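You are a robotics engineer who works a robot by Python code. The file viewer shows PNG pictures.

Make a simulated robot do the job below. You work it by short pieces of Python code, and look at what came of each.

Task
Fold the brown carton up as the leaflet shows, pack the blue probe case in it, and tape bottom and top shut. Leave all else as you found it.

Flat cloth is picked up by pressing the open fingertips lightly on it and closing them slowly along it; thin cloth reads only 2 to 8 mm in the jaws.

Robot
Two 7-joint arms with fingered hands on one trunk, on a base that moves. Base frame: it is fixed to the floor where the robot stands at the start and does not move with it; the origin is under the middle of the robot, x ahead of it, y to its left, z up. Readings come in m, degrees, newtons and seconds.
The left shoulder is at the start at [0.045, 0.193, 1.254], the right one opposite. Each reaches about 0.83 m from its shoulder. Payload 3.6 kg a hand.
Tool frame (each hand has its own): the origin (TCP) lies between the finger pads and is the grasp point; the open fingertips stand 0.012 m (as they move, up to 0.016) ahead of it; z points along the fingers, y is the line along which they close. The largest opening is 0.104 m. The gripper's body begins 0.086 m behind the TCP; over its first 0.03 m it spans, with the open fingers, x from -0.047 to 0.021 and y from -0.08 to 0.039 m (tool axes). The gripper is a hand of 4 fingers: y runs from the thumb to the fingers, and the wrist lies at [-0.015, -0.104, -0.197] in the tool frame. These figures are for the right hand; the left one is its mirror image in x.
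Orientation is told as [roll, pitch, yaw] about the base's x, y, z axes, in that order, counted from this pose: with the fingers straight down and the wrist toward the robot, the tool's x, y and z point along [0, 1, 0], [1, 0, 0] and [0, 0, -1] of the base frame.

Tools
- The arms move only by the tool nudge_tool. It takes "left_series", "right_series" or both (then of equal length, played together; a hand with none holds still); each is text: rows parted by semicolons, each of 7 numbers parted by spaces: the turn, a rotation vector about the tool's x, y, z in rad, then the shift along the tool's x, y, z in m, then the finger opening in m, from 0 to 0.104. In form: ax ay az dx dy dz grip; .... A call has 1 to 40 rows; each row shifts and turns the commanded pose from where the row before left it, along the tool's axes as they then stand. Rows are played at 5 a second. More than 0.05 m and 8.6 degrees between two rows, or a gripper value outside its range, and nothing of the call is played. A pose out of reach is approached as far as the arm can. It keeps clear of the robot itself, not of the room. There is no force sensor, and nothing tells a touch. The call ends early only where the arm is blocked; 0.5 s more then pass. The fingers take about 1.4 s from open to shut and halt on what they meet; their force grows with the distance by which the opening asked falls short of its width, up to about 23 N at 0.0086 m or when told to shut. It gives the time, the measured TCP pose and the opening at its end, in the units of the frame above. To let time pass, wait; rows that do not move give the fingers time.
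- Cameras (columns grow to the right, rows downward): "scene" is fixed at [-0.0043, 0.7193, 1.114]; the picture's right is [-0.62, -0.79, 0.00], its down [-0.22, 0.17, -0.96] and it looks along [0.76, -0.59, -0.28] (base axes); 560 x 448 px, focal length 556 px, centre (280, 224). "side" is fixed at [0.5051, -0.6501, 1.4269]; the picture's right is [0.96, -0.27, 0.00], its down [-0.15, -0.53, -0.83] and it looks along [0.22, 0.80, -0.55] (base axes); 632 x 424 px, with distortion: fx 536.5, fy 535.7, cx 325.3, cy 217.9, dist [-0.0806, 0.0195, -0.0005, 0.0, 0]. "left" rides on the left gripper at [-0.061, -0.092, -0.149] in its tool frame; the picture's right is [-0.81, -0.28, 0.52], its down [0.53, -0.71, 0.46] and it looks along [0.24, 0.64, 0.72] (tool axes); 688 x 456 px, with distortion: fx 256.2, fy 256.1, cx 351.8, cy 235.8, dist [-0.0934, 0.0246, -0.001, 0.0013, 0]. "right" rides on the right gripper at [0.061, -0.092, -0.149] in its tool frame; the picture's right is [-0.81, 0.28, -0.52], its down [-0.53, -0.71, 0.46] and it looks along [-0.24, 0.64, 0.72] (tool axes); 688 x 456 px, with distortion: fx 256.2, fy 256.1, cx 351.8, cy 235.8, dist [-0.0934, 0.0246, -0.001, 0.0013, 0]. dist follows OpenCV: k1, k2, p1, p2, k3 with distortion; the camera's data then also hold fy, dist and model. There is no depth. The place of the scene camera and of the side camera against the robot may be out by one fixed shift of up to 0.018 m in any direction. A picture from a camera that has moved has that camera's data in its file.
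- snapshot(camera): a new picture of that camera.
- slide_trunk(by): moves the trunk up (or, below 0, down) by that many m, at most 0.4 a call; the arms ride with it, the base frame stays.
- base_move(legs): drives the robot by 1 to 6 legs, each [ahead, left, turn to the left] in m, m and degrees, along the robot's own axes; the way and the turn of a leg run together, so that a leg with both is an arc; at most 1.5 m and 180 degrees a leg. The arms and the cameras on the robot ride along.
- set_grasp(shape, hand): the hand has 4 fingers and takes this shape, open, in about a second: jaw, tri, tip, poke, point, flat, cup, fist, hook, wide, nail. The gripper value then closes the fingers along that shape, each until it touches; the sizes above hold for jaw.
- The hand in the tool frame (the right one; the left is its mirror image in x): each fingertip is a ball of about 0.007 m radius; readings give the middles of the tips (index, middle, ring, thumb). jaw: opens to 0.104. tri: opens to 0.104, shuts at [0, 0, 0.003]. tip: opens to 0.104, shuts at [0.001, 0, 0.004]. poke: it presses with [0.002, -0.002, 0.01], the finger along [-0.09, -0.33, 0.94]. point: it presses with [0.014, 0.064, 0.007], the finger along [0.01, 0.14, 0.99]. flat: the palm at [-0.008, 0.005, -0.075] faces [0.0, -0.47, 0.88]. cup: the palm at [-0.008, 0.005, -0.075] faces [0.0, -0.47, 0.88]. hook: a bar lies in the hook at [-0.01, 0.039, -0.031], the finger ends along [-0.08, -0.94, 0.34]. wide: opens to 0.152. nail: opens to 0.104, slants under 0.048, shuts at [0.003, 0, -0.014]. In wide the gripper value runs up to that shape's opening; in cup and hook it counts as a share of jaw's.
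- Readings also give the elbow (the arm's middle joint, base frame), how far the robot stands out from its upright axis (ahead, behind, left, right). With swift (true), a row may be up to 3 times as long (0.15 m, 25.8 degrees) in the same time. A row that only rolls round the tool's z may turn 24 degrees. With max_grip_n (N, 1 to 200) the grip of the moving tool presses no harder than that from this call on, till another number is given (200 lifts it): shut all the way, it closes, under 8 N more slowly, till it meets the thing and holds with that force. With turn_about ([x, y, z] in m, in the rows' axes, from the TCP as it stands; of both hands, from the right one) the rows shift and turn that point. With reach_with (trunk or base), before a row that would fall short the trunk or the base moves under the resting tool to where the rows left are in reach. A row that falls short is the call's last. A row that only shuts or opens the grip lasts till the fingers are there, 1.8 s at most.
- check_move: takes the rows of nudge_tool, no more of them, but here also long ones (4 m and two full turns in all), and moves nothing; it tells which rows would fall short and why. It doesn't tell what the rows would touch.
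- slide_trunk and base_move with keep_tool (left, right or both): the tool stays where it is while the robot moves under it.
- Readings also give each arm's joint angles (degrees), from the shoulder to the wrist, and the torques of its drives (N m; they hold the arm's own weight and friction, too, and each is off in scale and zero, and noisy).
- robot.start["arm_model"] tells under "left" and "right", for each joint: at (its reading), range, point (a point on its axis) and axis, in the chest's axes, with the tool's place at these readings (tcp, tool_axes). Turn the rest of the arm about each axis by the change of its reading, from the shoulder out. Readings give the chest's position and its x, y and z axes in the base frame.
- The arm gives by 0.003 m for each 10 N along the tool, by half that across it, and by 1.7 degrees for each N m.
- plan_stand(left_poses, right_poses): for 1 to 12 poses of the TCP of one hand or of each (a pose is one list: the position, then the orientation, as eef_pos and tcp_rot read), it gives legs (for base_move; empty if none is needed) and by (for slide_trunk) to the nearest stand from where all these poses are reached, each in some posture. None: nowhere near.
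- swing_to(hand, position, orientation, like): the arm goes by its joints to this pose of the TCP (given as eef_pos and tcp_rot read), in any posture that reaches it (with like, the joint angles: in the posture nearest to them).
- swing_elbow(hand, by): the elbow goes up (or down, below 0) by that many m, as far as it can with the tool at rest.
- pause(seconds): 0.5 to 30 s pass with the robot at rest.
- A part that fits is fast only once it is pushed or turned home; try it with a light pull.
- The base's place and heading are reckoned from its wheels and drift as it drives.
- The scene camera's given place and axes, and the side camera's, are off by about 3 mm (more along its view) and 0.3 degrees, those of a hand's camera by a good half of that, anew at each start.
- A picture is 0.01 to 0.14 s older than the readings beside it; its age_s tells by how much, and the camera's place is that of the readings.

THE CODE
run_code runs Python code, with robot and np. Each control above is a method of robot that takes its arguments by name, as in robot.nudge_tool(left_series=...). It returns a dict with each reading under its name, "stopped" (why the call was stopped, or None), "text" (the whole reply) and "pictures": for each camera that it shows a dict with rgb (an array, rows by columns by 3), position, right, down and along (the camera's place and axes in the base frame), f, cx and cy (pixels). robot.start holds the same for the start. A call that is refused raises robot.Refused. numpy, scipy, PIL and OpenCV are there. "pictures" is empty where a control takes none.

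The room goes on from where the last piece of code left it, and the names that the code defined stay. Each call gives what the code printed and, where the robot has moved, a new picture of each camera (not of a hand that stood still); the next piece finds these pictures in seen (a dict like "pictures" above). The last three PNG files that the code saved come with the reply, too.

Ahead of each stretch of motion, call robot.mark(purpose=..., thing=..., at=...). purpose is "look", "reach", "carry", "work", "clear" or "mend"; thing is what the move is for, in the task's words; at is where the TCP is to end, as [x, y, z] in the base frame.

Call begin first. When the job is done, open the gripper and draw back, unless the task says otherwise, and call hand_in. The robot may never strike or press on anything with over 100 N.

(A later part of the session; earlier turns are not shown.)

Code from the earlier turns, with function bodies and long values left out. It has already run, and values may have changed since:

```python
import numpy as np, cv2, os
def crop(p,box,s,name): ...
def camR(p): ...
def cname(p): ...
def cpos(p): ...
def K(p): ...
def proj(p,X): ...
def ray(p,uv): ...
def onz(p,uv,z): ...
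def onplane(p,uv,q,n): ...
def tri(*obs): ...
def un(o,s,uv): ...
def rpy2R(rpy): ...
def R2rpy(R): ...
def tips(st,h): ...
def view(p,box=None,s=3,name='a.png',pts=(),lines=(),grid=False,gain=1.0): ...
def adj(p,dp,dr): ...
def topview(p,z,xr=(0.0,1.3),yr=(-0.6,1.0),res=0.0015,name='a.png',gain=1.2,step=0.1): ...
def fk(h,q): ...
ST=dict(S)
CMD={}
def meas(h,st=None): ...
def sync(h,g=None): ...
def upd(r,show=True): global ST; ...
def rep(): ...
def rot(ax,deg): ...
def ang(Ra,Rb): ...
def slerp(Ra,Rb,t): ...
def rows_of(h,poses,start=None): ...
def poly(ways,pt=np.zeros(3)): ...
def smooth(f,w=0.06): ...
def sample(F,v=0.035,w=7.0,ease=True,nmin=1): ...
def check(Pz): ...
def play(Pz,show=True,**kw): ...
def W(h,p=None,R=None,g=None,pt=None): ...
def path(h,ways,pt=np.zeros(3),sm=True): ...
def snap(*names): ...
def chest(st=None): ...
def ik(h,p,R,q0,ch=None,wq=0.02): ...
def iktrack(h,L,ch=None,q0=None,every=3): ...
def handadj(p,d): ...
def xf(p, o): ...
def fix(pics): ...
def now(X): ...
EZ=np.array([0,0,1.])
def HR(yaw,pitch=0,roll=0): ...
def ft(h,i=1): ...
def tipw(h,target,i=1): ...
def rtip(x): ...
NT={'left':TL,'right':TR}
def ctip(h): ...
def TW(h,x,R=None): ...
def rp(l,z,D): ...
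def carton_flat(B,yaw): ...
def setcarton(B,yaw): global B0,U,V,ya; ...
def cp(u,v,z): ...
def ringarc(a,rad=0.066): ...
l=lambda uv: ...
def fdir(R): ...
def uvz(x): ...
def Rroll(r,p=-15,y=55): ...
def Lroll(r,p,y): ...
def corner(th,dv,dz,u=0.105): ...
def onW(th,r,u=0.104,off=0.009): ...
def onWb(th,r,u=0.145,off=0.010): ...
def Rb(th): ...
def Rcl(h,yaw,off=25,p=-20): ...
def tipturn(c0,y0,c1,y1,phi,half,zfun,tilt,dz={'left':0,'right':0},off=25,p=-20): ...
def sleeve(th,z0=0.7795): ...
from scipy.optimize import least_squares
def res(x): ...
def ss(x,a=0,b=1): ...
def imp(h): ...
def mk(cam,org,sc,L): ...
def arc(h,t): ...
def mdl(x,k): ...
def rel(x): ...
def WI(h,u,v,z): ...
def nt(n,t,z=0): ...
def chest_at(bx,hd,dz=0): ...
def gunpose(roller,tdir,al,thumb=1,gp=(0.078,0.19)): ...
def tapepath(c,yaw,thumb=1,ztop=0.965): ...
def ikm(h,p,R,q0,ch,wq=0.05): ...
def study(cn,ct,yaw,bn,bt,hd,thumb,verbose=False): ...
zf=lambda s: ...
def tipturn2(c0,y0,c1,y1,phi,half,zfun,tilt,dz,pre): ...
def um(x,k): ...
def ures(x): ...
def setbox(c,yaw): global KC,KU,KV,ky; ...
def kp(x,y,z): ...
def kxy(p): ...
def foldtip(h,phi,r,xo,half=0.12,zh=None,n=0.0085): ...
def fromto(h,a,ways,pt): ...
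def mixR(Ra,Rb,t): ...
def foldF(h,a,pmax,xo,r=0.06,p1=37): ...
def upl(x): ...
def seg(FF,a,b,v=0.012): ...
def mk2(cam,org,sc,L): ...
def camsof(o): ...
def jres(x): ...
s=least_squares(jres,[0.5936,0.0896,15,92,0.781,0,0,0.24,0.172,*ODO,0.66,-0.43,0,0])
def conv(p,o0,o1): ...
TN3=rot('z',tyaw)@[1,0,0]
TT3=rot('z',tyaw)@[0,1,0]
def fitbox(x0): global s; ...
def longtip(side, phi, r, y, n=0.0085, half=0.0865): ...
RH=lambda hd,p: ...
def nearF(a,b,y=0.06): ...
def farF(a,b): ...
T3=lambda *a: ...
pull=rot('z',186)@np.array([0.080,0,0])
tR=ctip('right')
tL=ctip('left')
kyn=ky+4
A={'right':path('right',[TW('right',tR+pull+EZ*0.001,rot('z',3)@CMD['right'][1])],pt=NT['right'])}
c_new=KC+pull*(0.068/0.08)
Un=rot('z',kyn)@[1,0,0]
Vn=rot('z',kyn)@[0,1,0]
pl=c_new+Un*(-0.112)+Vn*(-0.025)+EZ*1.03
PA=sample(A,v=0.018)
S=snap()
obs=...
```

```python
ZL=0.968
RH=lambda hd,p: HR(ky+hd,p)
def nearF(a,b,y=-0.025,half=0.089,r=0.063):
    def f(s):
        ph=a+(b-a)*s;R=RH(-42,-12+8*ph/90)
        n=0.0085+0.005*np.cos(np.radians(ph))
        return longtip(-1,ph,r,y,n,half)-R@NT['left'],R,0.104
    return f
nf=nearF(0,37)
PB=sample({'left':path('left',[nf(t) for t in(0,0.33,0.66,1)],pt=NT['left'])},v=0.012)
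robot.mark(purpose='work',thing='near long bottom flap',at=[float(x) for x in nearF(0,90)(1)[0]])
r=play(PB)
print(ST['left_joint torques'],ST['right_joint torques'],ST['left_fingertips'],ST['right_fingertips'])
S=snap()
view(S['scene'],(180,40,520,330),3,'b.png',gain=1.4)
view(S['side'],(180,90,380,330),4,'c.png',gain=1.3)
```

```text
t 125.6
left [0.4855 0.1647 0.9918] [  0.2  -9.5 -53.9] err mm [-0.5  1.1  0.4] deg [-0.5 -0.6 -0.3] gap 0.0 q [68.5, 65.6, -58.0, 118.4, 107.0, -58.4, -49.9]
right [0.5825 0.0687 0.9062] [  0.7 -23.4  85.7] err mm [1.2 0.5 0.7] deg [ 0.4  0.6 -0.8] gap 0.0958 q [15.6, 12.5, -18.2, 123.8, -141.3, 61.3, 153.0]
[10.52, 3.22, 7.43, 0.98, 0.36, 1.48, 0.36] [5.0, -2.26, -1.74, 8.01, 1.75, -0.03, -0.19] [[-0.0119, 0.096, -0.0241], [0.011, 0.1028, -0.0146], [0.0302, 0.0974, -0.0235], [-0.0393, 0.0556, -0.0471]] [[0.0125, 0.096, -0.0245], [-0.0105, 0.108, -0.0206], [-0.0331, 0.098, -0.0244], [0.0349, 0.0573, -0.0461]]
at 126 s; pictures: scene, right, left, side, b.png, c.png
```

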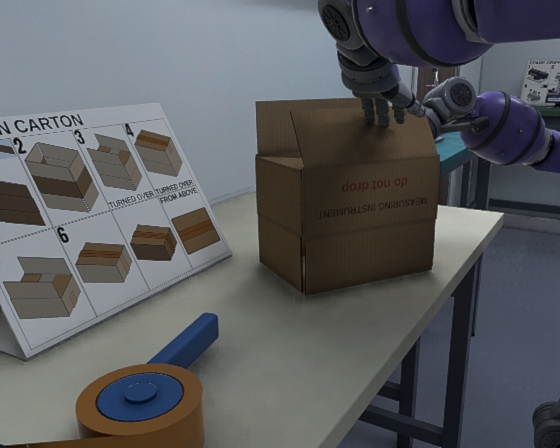

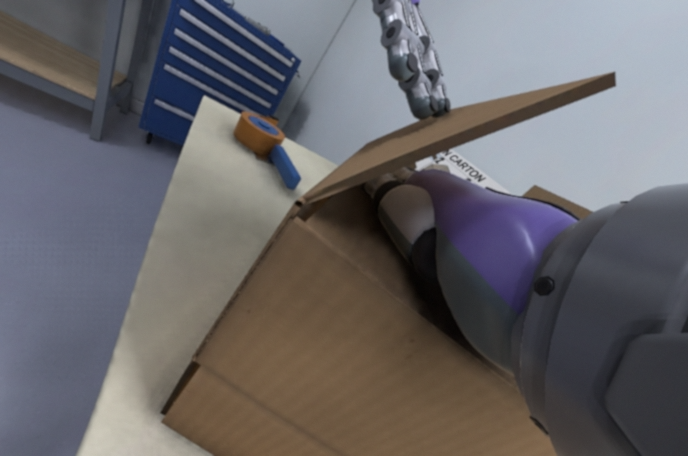

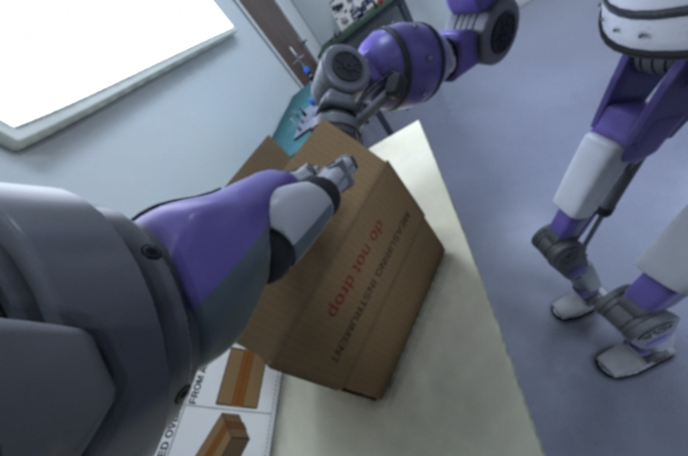

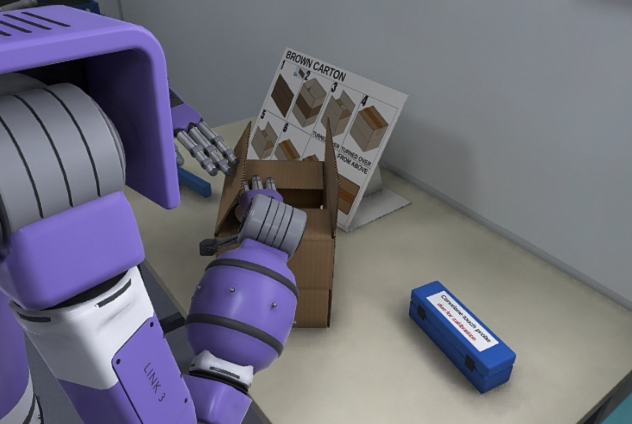

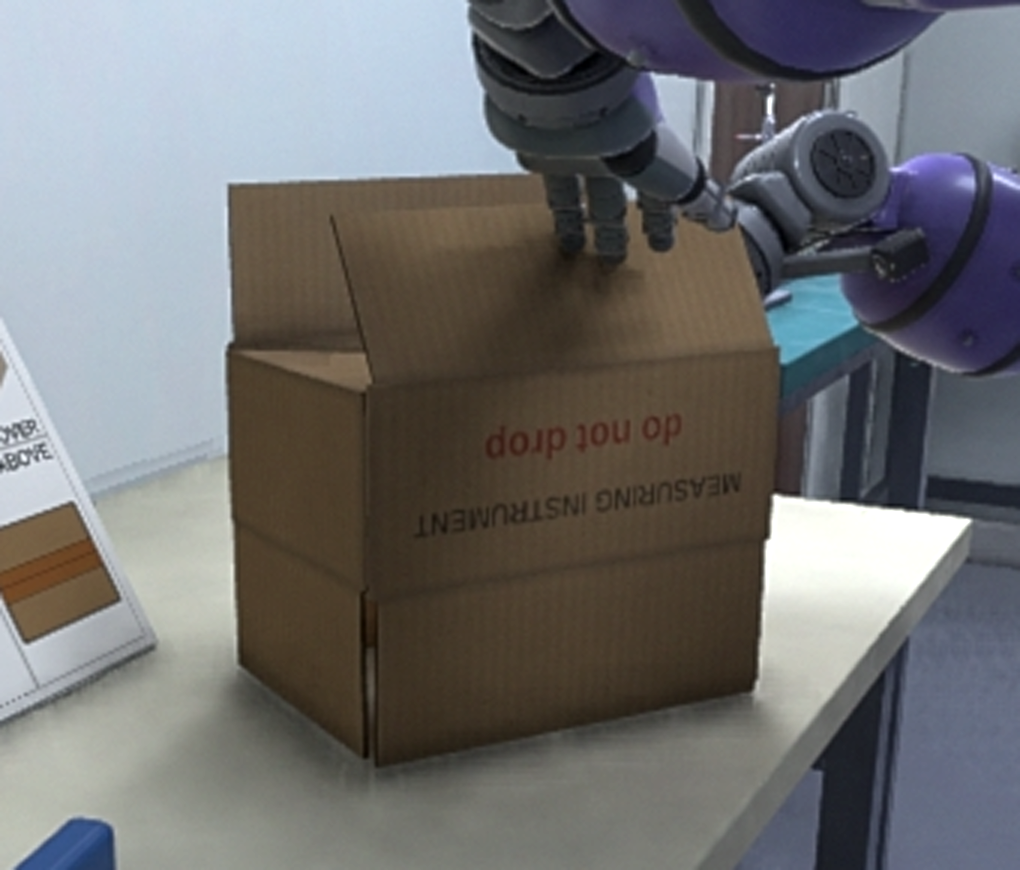

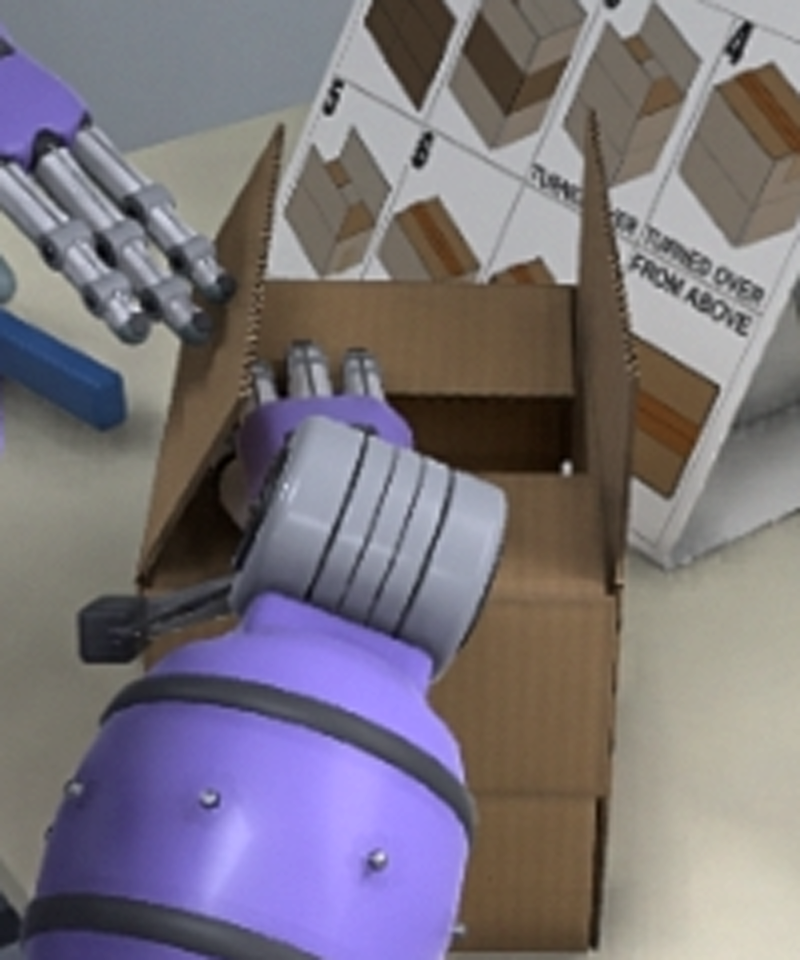

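```python
nf=nearF(37,62,half=0.086)
c0L=CMD['left'];d0=c0L[0]-nf(0)[0]
tR=ctip('right');RR=CMD['right'][1]
F={'left':lambda s:(nf(ss(s,0.15,1)*0.5+0.5*s)[0]+d0*(1-s),nf(s)[1],0.104),
   'right':lambda s:(CMD0[0]-KV*0.07*s+KU*0.010*s*s+EZ*0.002*s,RR,0.104)}
CMD0=CMD['right']
PB=sample(F,v=0.014)
r=play(PB)
print(ST['left_joint torques'],ST['right_joint torques'],ST['left_fingertips'],ST['right_fingertips'])
S=snap()
view(S['scene'],(180,40,520,330),3,'b.png',gain=1.4)
view(S['side'],(180,90,380,330),4,'c.png',gain=1.3)
```

```text
t 128.2
left [0.5102 0.1589 0.9804] [  0.8  -7.6 -54.6] err mm [-0.1 -0.5  3.8] deg [-0.4 -1.3 -0.9] gap 0.0 q [70.4, 59.5, -59.9, 115.0, 101.8, -60.0, -47.1]
right [ 0.5772 -0.0017  0.9064] [  0.4 -22.3  86.1] err mm [ 0.2  0.7 -1.1] deg [-0.7  0.4 -0.5] gap 0.0958 q [5.5, 20.4, -10.7, 132.2, -133.5, 60.4, 150.1]
[9.41, 5.31, 5.64, -0.46, -0.83, 0.39, 0.52] [4.25, 1.63, 0.25, 10.3, 1.45, -1.09, 0.09] [[-0.0119, 0.096, -0.0241], [0.0108, 0.1071, -0.0226], [0.0329, 0.1, -0.0269], [-0.0393, 0.0556, -0.0471]] [[0.0125, 0.096, -0.0245], [-0.0099, 0.105, -0.0176], [-0.0331, 0.098, -0.0244], [0.0449, 0.0552, -0.0478]]
at 128 s; pictures: scene, right, left, side, b.png, c.png
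```

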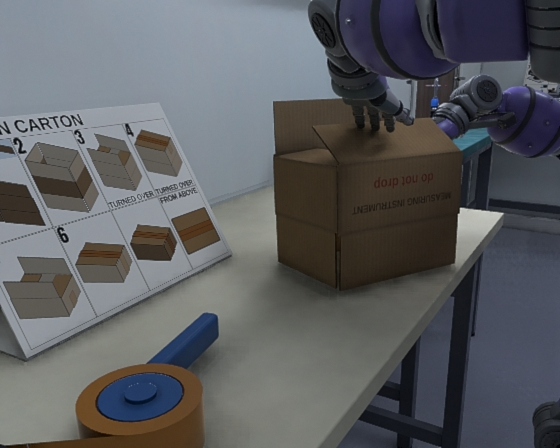

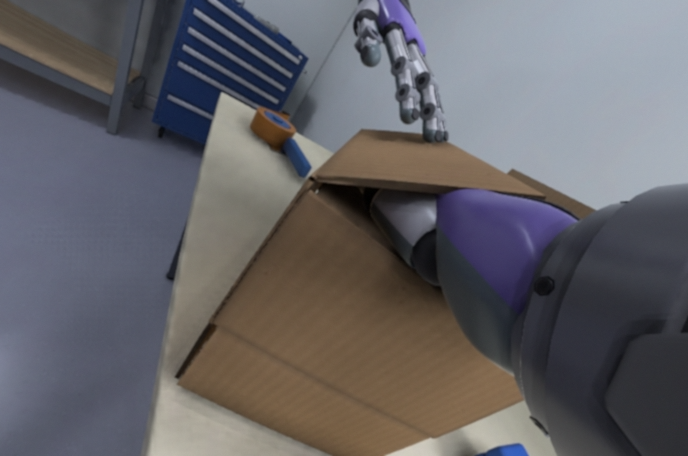

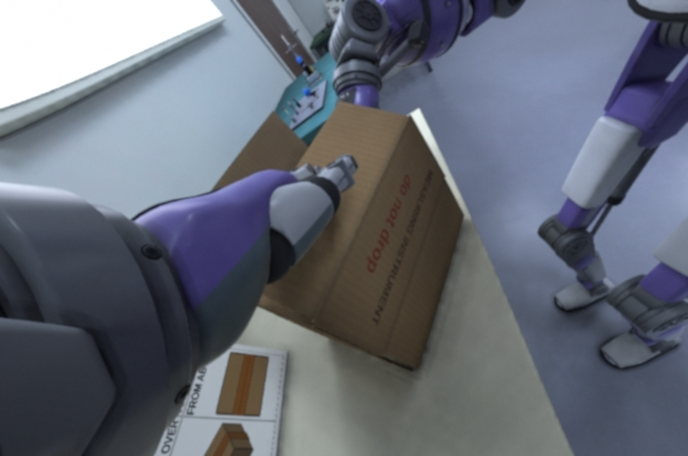

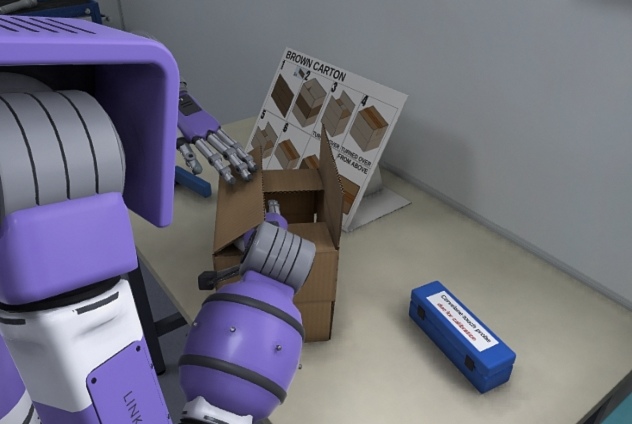

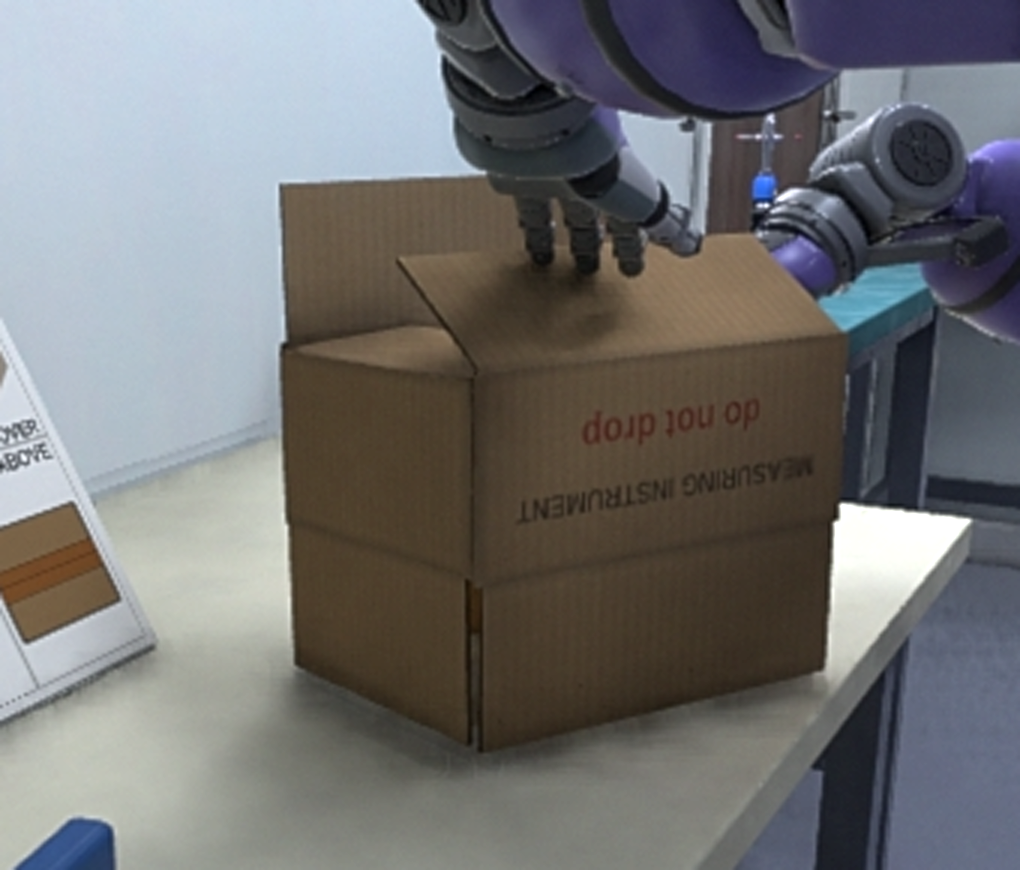

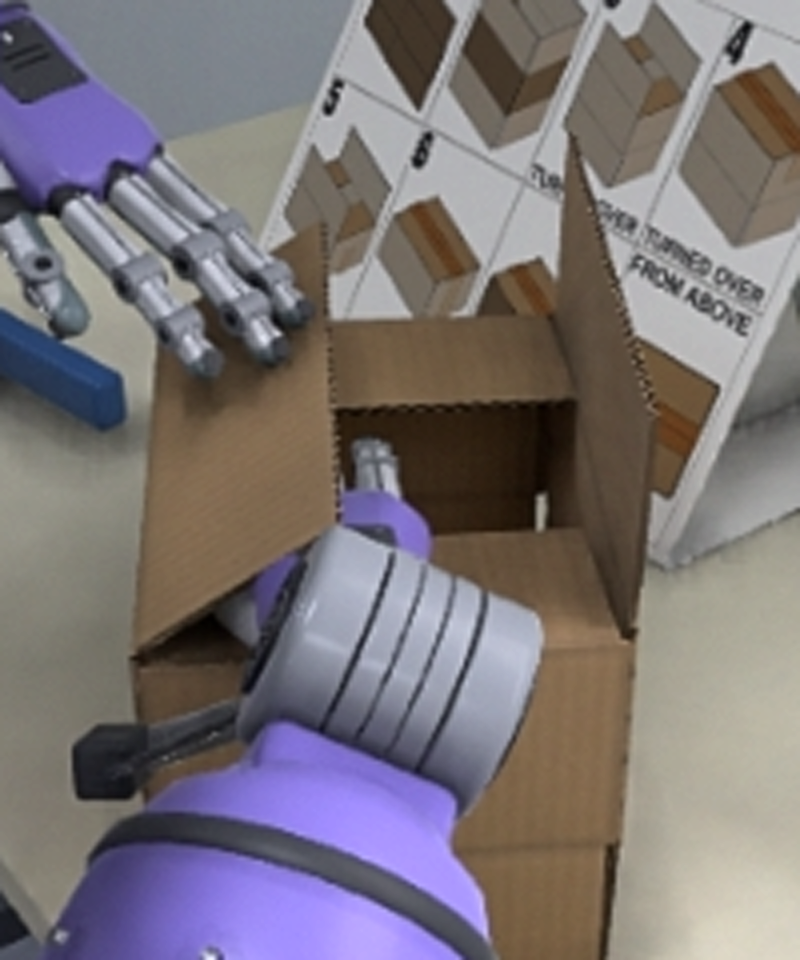

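```python
def fitbox(x0,wt=2):
    global s
    def f(x): return np.concatenate([proj(p,um(x,k))-np.array(uv) for p,uv,k in obs]+[[(x[7]-0.238)*500,(x[8]-0.173)*500,x[5]*wt,x[6]*wt]])
    s=least_squares(f,x0);print(np.round(s.x,4),np.round(f(s.x)[:-4].reshape(-1,2),1).tolist());setbox(s.x[:2],s.x[2]);return s.x
obs=[(S['left'],(464,215),(1,0,0)),(S['left'],(416,370),(0,0,0)),(S['left'],(410,116),(1,0,0.186)),(S['right'],(309,179),(1,0,0.186)),(S['right'],(175,377),(1,0,0)),(S['right'],(210,324),(1,0,0.086)),(S['right'],(433,438),(1,1,0.086))]+\
mk('scene',(180,40),3,[((281,343),(0,1,0.186)),((295,665),(0,1,0)),((476,750),(0,0,0)),((826,668),(1,0,0)),((847,335),(1,0,0.186)),((475,373),(0,0,0.186)),((279,184),(0,1,0.271))])+\
mk('side',(180,90),4,[((132,660),(1,0,0.186)),((636,634),(1,1,0.186)),((615,845),(1,1,0.086))])
bx=fitbox([0.62,0.07,-10,90,0.781,0,0,0.238,0.172],0.05);print(KC@TN3,KC@TT3)
print([np.round(kxy(um(bx,(a,b,z))),3) for z in(0,0.186) for a in(0,1) for b in(0,1)])
for h in('left','right'): print(np.round([kxy(x) for x in tips(ST,h)],3))
print('flap edge',kxy(T3((S['scene'],un((180,40),3,(398,260))),(S['side'],un((180,90),4,(324,225))))),kxy(T3((S['scene'],un((180,40),3,(755,236))),(S['side'],un((180,90),4,(337,522))))))
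print('left short tip far',kxy(T3((S['scene'],un((180,40),3,(408,326))),(S['side'],un((180,90),4,(577,400))))))
print('n of near right foot',um(bx,(1,0,0))@TN3)
```

```text
[ 0.6125  0.0612 -8.0708 92.3491  0.7862  0.4115  2.6561  0.2381  0.1745] [[0.3, -0.4], [-1.1, 0.7], [0.3, -0.1], [0.9, 1.9], [-3.1, 2.4], [2.0, -3.7], [1.2, -0.7], [1.4, -0.5], [-1.0, -0.3], [-0.4, 0.6], [0.9, 1.6], [0.3, 0.9], [0.7, 0.1], [0.9, -0.2], [-1.8, 0.0], [-1.2, 0.2], [-0.0, 0.2]]
0.5854160896053676 -0.1901972523976127
[array([-0.093,  0.116,  0.791]), array([0.081, 0.124, 0.783]), array([-0.093, -0.122,  0.79 ]), array([ 0.081, -0.114,  0.781]), array([-0.085,  0.115,  0.977]), array([0.089, 0.122, 0.969]), array([-0.085, -0.123,  0.975]), array([ 0.089, -0.116,  0.967])]
[[-0.061  0.007  1.017]
 [-0.036  0.015  1.017]
 [-0.026  0.035  1.021]
 [-0.11   0.019  1.034]]
[[-0.044  0.011  0.966]
 [-0.023  0.024  0.962]
 [ 0.001  0.016  0.966]
 [-0.073 -0.038  0.972]]
flap edge [-0.0125  0.1129  1.0212] [-0.0106 -0.1213  1.024 ]
left short tip far [0.0874 0.0426 0.9708]
n of near right foot 0.44198174161267567
at 128 s; pictures: none, as the robot has not moved
```

```python
setbox(kp(-0.006,0,0)[:2],ky)
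hdL=R2rpy(CMD['left'][1])[2]-ky;print(hdL)
def nearF(a,b,y=0.015,half=0.087,r=0.063,dz=0):
    def f(s):
        ph=a+(b-a)*s;R=RH(hdL,-12+8*ph/90)
        n=0.0085+0.005*np.cos(np.radians(ph))-0.004
        return longtip(-1,ph,r,y,n,half)-R@NT['left']+EZ*dz*s,R,0.104
    return f
CMD0=CMD['right'];RR=CMD0[1]
print(kxy(ctip('left')),kxy(nearF(70,70)(0)[0]+nearF(70,70)(0)[1]@NT['left']))
fl=path('left',[nearF(70,70)(0)],pt=NT['left'])
F={'left':lambda s:fl(s*s),'right':lambda s:(CMD0[0]+KU*0.048*s+EZ*0.003*s,RR,0.104)}
PB=sample(F,v=0.011)
robot.mark(purpose='work',thing='near long bottom flap',at=[float(x) for x in nearF(0,90)(1)[0]])
r=play(PB)
print(ST['left_joint torques'],ST['right_joint torques'],ST['left_fingertips'],ST['right_fingertips'])
S=snap()
view(S['scene'],(180,40,520,330),3,'b.png',gain=1.4)
view(S['side'],(180,110,380,350),4,'c.png',gain=1.3)
```

```text
-45.54577809353807
[-0.0293  0.0171  1.0072] [-0.0299  0.015   0.9954]
t 130.0
left [0.5105 0.1593 0.9705] [  0.7  -7.1 -53.8] err mm [1.4 1.6 4.4] deg [-0.7 -1.3 -0.1] gap 0.0 q [69.5, 59.2, -60.6, 114.9, 99.9, -59.0, -46.2]
right [ 0.6234 -0.0092  0.9118] [  0.1 -23.1  86.5] err mm [-1.1 -0.1  1.3] deg [ 0.1  0.1 -0.2] gap 0.0958 q [10.7, 24.8, -7.1, 126.5, -124.3, 59.8, 147.1]
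[8.13, 5.74, 4.87, 0.98, -0.4, -0.41, 0.27] [5.42, 2.71, 1.42, 7.86, 0.57, -0.93, 0.19] [[-0.0119, 0.096, -0.0241], [0.0105, 0.1059, -0.0195], [0.0346, 0.0963, -0.0246], [-0.0393, 0.0556, -0.0471]] [[0.0125, 0.096, -0.0245], [-0.0104, 0.1048, -0.0186], [-0.0331, 0.098, -0.0244], [0.0399, 0.0567, -0.0473]]
at 130 s; pictures: scene, right, left, side, b.png, c.png
```

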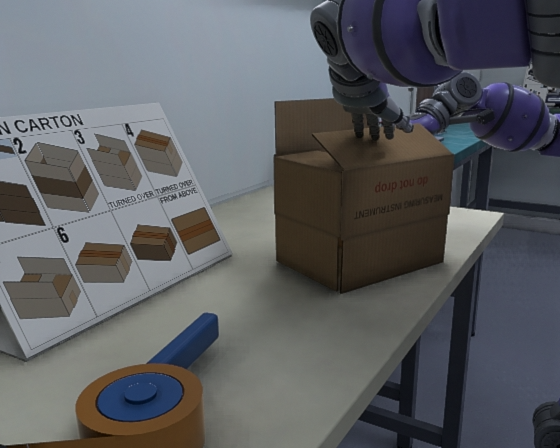

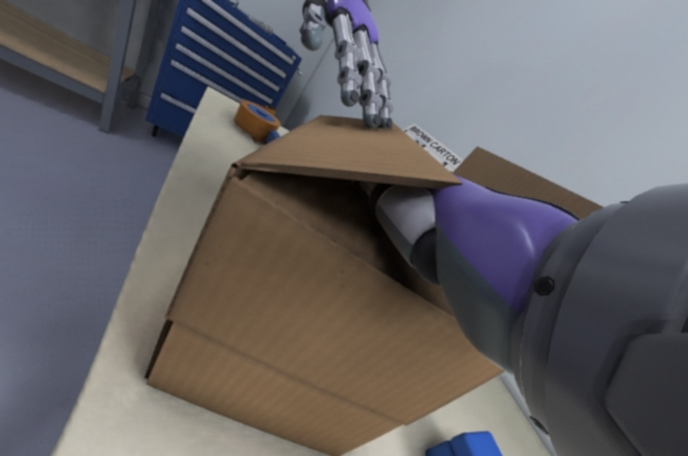

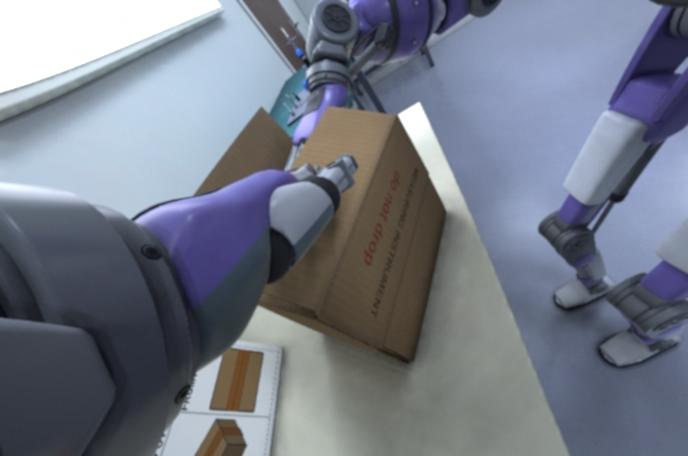

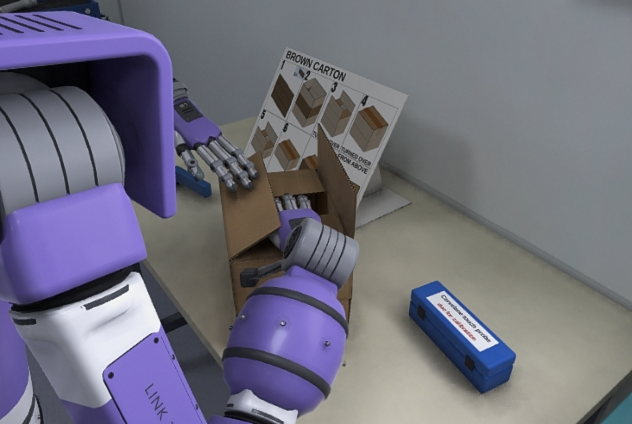

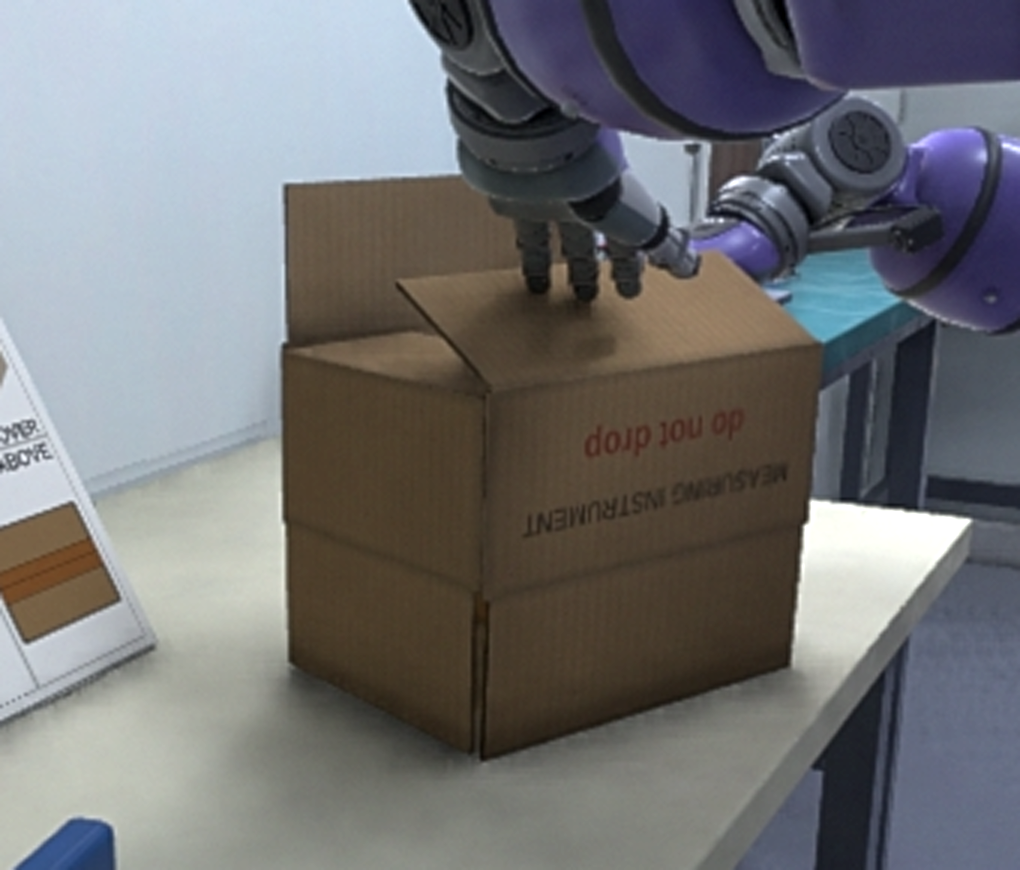

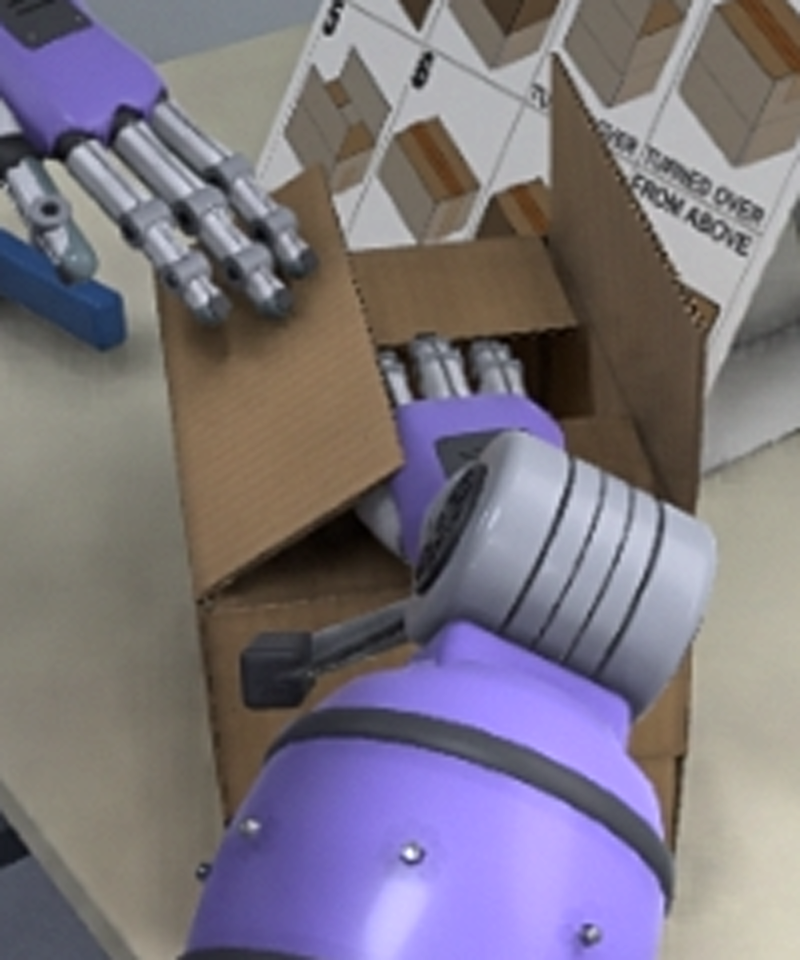

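```python
obs=[(S['left'],(447,210),(1,0,0)),(S['left'],(412,362),(0,0,0)),(S['left'],(398,115),(1,0,0.186)),(S['right'],(233,165),(1,0,0.186)),(S['right'],(145,378),(1,0,0)),(S['right'],(167,318),(1,0,0.086)),(S['right'],(405,425),(1,1,0.086)),(S['right'],(503,371),(1,1,0.186))]+\
mk('scene',(180,40),3,[((282,344),(0,1,0.186)),((290,662),(0,1,0)),((478,758),(0,0,0)),((791,665),(1,0,0)),((822,346),(1,0,0.186)),((488,392),(0,0,0.186)),((285,184),(0,1,0.271))])+\
mk('side',(180,110),4,[((197,600),(1,0,0.186)),((686,753),(1,1,0.086)),((553,52),(0,1,0.271)),((718,308),(1,1,0.271))])
bx=fitbox([0.62,0.07,-3,90,0.781,0,0,0.238,0.172],0.05);print(KC@TN3,KC@TT3)
for h in('left','right'): print(np.round([kxy(x) for x in tips(ST,h)],3))
print('flap edge',kxy(T3((S['scene'],un((180,40),3,(397,282))),(S['side'],un((180,110),4,(321,164))))),kxy(T3((S['right'],(461,184)),(S['side'],un((180,110),4,(402,465))))))
print('hd',R2rpy(CMD['right'][1])[2]-ky)
```

```text
[ 0.6244  0.058  -2.1422 88.928   0.7795  1.0037  1.1232  0.2361  0.1734] [[0.5, 3.0], [-0.7, 2.2], [-3.1, 3.2], [0.4, 6.6], [-6.0, -1.5], [-0.7, -3.3], [-5.6, -1.6], [16.6, -10.8], [1.5, 1.2], [-1.0, 2.2], [0.5, 1.2], [0.7, 3.0], [-1.2, 1.4], [0.7, -1.1], [0.4, 1.9], [0.3, 1.7], [-1.9, 2.8], [2.6, 1.6], [-2.9, 11.8]]
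0.5950498428622842 -0.1979265015907397
[[-0.07   0.017  1.006]
 [-0.046  0.023  1.003]
 [-0.033  0.046  1.007]
 [-0.118  0.034  1.024]]
[[-0.009  0.012  0.972]
 [ 0.014  0.022  0.97 ]
 [ 0.037  0.013  0.973]
 [-0.038 -0.033  0.978]]
flap edge [-0.0146  0.1184  1.011 ] [-0.0128 -0.113   1.0107]
hd 88.9088005243308
at 130 s; pictures: none, as the robot has not moved
```

```python
obs=[o for i,o in enumerate(obs) if i not in(7,18)]
bx=fitbox([0.62,0.07,-3,90,0.781,0,0,0.238,0.172],0.5)
for h in('left','right'): print(np.round([kxy(x) for x in tips(ST,h)],3))
hdL=R2rpy(CMD['left'][1])[2]-ky;print(hdL,kxy(ctip('left')),kxy(ctip('right')))
Cr=path('right',[TW('right',kp(0.026,-0.03,0.978),RH(91,-22)),TW('right',kp(0.034,-0.085,0.985),RH(95,-19)),TW('right',kp(0.048,-0.095,1.045),RH(102,-10)),TW('right',kp(0.09,-0.07,1.083),RH(115,-2)),TW('right',kp(0.14,-0.04,1.062),RH(130,3)),TW('right',longtip(1,0,0.063,-0.025,0.034),RH(135,3))],pt=NT['right'])
def nearF(a,b,y=0.024,half=0.087,r=0.063,dz=0):
    def f(s):
        ph=a+(b-a)*s;R=RH(hdL,-12+8*ph/90)
        n=0.0085+0.005*np.cos(np.radians(ph))-0.004
        return longtip(-1,ph,r,y,n,half)-R@NT['left']+EZ*dz*s,R,0.104
    return f
fl=path('left',[nearF(75,75,r=0.057)(0),nearF(90,90,r=0.058,dz=-0.004)(1)],pt=NT['left'])
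PC=sample({'right':Cr,'left':lambda s:fl(ss(s,0.36,0.85))},v=0.022)
for (p,R,g),(p2,R2,g2) in zip(PC['right'],PC['left']):
    T=np.array([kxy(p+R@np.array(t)) for t in ST['right_fingertips']]);print(np.round(T[:,0],3),np.round(T[1,1:],3),np.round(T[3,1:],3),np.round(kxy(p2+R2@NT['left']),3))
check(PC);iktrack('right',PC['right'])
```

```text
[ 0.624   0.0576 -1.9039 88.4673  0.7822  0.3525 -0.1439  0.2378  0.1732] [[-1.5, 1.2], [-1.9, 1.2], [-3.1, 1.4], [-0.1, 0.7], [-3.5, 2.2], [0.7, -2.4], [1.4, -1.0], [1.9, -0.6], [-0.9, -0.0], [-0.1, 1.0], [0.3, 1.1], [-0.5, 0.1], [0.9, -0.4], [1.0, 0.0], [-0.6, 0.7], [-0.8, 0.8], [0.1, -0.4]]
[[-0.069  0.018  1.006]
 [-0.045  0.023  1.003]
 [-0.033  0.046  1.007]
 [-0.118  0.034  1.024]]
[[-0.009  0.012  0.972]
 [ 0.015  0.022  0.97 ]
 [ 0.037  0.013  0.973]
 [-0.037 -0.032  0.978]]
-51.71260797700247 [-0.0457  0.022   0.9954] [0.0156 0.023  0.969 ]
[-0.006  0.017  0.04  -0.034] [0.012 0.97 ] [-0.043  0.978] [-0.046  0.022  0.995]
[-0.002  0.021  0.044 -0.029] [-0.008  0.974] [-0.064  0.982] [-0.046  0.022  0.995]
[ 0.002  0.025  0.048 -0.024] [-0.028  0.977] [-0.085  0.986] [-0.046  0.022  0.995]
[ 0.006  0.028  0.051 -0.02 ] [-0.048  0.98 ] [-0.105  0.989] [-0.046  0.022  0.995]
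[ 0.009  0.031  0.054 -0.015] [-0.068  0.983] [-0.126  0.993] [-0.046  0.022  0.995]
[ 0.013  0.035  0.058 -0.01 ] [-0.083  0.992] [-0.142  1.004] [-0.046  0.022  0.995]
[ 0.017  0.039  0.062 -0.004] [-0.089  1.007] [-0.15   1.021] [-0.045  0.022  0.995]
[0.022 0.043 0.066 0.002] [-0.092  1.023] [-0.153  1.039] [-0.044  0.022  0.994]
[0.028 0.048 0.072 0.01 ] [-0.093  1.038] [-0.154  1.057] [-0.042  0.023  0.993]
[0.037 0.056 0.08  0.021] [-0.09   1.051] [-0.153  1.072] [-0.039  0.023  0.991]
[0.047 0.066 0.09  0.034] [-0.085  1.062] [-0.149  1.085] [-0.036  0.024  0.989]
[0.059 0.077 0.101 0.048] [-0.078  1.071] [-0.143  1.095] [-0.034  0.024  0.986]
[0.072 0.089 0.112 0.063] [-0.071  1.076] [-0.137  1.103] [-0.032  0.024  0.982]
[0.085 0.101 0.125 0.08 ] [-0.064  1.077] [-0.131  1.105] [-0.031  0.024  0.977]
[0.099 0.114 0.137 0.097] [-0.056  1.073] [-0.124  1.102] [-0.03   0.024  0.973]
[0.113 0.126 0.149 0.114] [-0.049  1.067] [-0.116  1.097] [-0.029  0.024  0.97 ]
[0.123 0.134 0.156 0.126] [-0.039  1.057] [-0.107  1.088] [-0.029  0.024  0.968]
[0.115 0.126 0.147 0.122] [-0.03  1.04] [-0.098  1.071] [-0.029  0.024  0.968]
[0.111 0.121 0.141 0.118] [-0.026  1.031] [-0.094  1.062] [-0.029  0.024  0.968]
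19 rows; check: every row is in reach
left fingertips at the last pose, as now bent (base frame): [[0.571, 0.077, 0.973], [0.596, 0.083, 0.969], [0.609, 0.104, 0.973], [0.524, 0.094, 0.993]]
right fingertips at the last pose, as now bent (base frame): [[0.732, 0.007, 1.038], [0.741, 0.029, 1.032], [0.763, 0.039, 1.037], [0.736, -0.041, 1.063]]
right 0 [  10.   27.   -5.  127. -121.   60.  146.] err 0.0 elbow [ 0.47 -0.41  0.97] wrist [ 0.63 -0.19  1.05]
right 3 [   4.   35.    5.  128. -107.   63.  139.] err 0.0 elbow [ 0.47 -0.46  1.  ] wrist [ 0.66 -0.25  1.07]
right 6 [  5.  44.  13. 128. -96.  71. 139.] err 0.0 elbow [ 0.51 -0.49  1.03] wrist [ 0.69 -0.28  1.12]
right 9 [ 24.  54.   6. 123. -88.  82. 143.] err 0.0 elbow [ 0.58 -0.48  1.07] wrist [ 0.73 -0.26  1.2 ]
right 12 [ 51.  51. -10. 107. -87.  96. 137.] err 0.0 elbow [ 0.65 -0.41  1.1 ] wrist [ 0.8  -0.22  1.25]
right 15 [ 70.  42. -22.  84. -92. 106. 120.] err 0.0 elbow [ 0.68 -0.34  1.12] wrist [ 0.87 -0.16  1.25]
right 18 [ 74.  35. -29.  74. -96. 107. 107.] err 0.0 elbow [ 0.69 -0.3   1.12] wrist [ 0.88 -0.11  1.22]
at 130 s; pictures: scene, side
```

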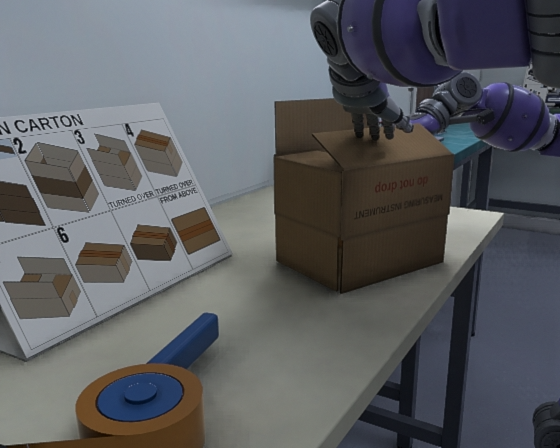

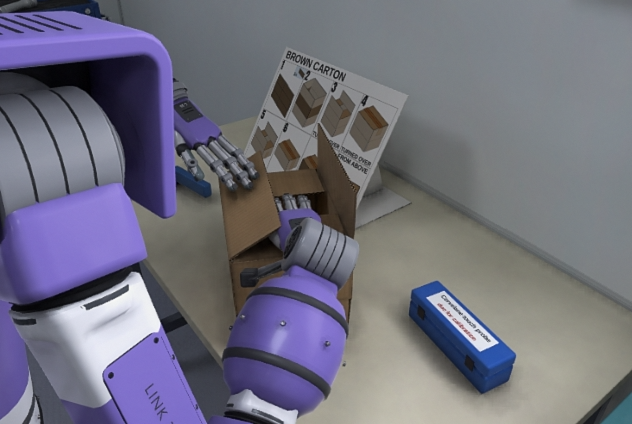

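```python
Cr=path('right',[TW('right',kp(0.026,-0.03,0.978),RH(91,-22)),TW('right',kp(0.032,-0.085,0.985),RH(95,-19)),TW('right',kp(0.042,-0.095,1.06),RH(102,-10)),TW('right',kp(0.088,-0.072,1.088),RH(115,-3)),TW('right',kp(0.14,-0.04,1.064),RH(130,2)),TW('right',longtip(1,0,0.063,-0.025,0.034),RH(135,2))],pt=NT['right'])
fl=path('left',[TW('left',kp(-0.036,0.023,0.983),RH(hdL,-5)),TW('left',kp(-0.032,0.023,0.9665),RH(hdL,-4))],pt=NT['left'])
PC=sample({'right':Cr,'left':lambda s:fl(ss(s,0.36,0.85))},v=0.022)
robot.mark(purpose='reach',thing='far long bottom flap',at=[float(x) for x in PC['right'][-1][0]])
r=play(PC)
print(ST['left_joint torques'],ST['left_fingertips'])
for h in('left','right'): print(np.round([kxy(x) for x in tips(ST,h)],3))
S=snap()
view(S['scene'],(180,40,520,330),3,'b.png',gain=1.4,lines=upl(bx))
view(S['right'],(100,40,500,360),3,'c.png',gain=1.3,lines=upl(bx))
```

```text
t 134.6
left [0.5213 0.1579 0.9434] [  0.4  -5.  -53.5] err mm [-1.1 -1.1  2.9] deg [-0.6 -0.9  0.1] gap 0.0 q [69.1, 55.6, -62.5, 111.3, 96.0, -59.2, -46.0]
right [ 0.807  -0.0571  1.018 ] [  0.2   2.2 132.9] err mm [-1.2 -0.8  2. ] deg [-0.3  0.  -0.2] gap 0.0958 q [76.5, 39.6, -36.9, 74.1, -88.9, 101.5, 108.2]
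[9.63, 4.28, 5.71, 1.45, -0.26, 0.0, 0.18] [[-0.0119, 0.096, -0.0241], [0.011, 0.1073, -0.021], [0.0331, 0.0969, -0.022], [-0.0393, 0.0556, -0.0471]]
[[-0.057  0.016  0.976]
 [-0.032  0.021  0.974]
 [-0.021  0.043  0.974]
 [-0.105  0.032  0.995]]
[[ 0.11  -0.049  1.039]
 [ 0.12  -0.026  1.033]
 [ 0.141 -0.015  1.039]
 [ 0.118 -0.096  1.063]]
at 135 s; pictures: scene, right, left, side, b.png, c.png
```

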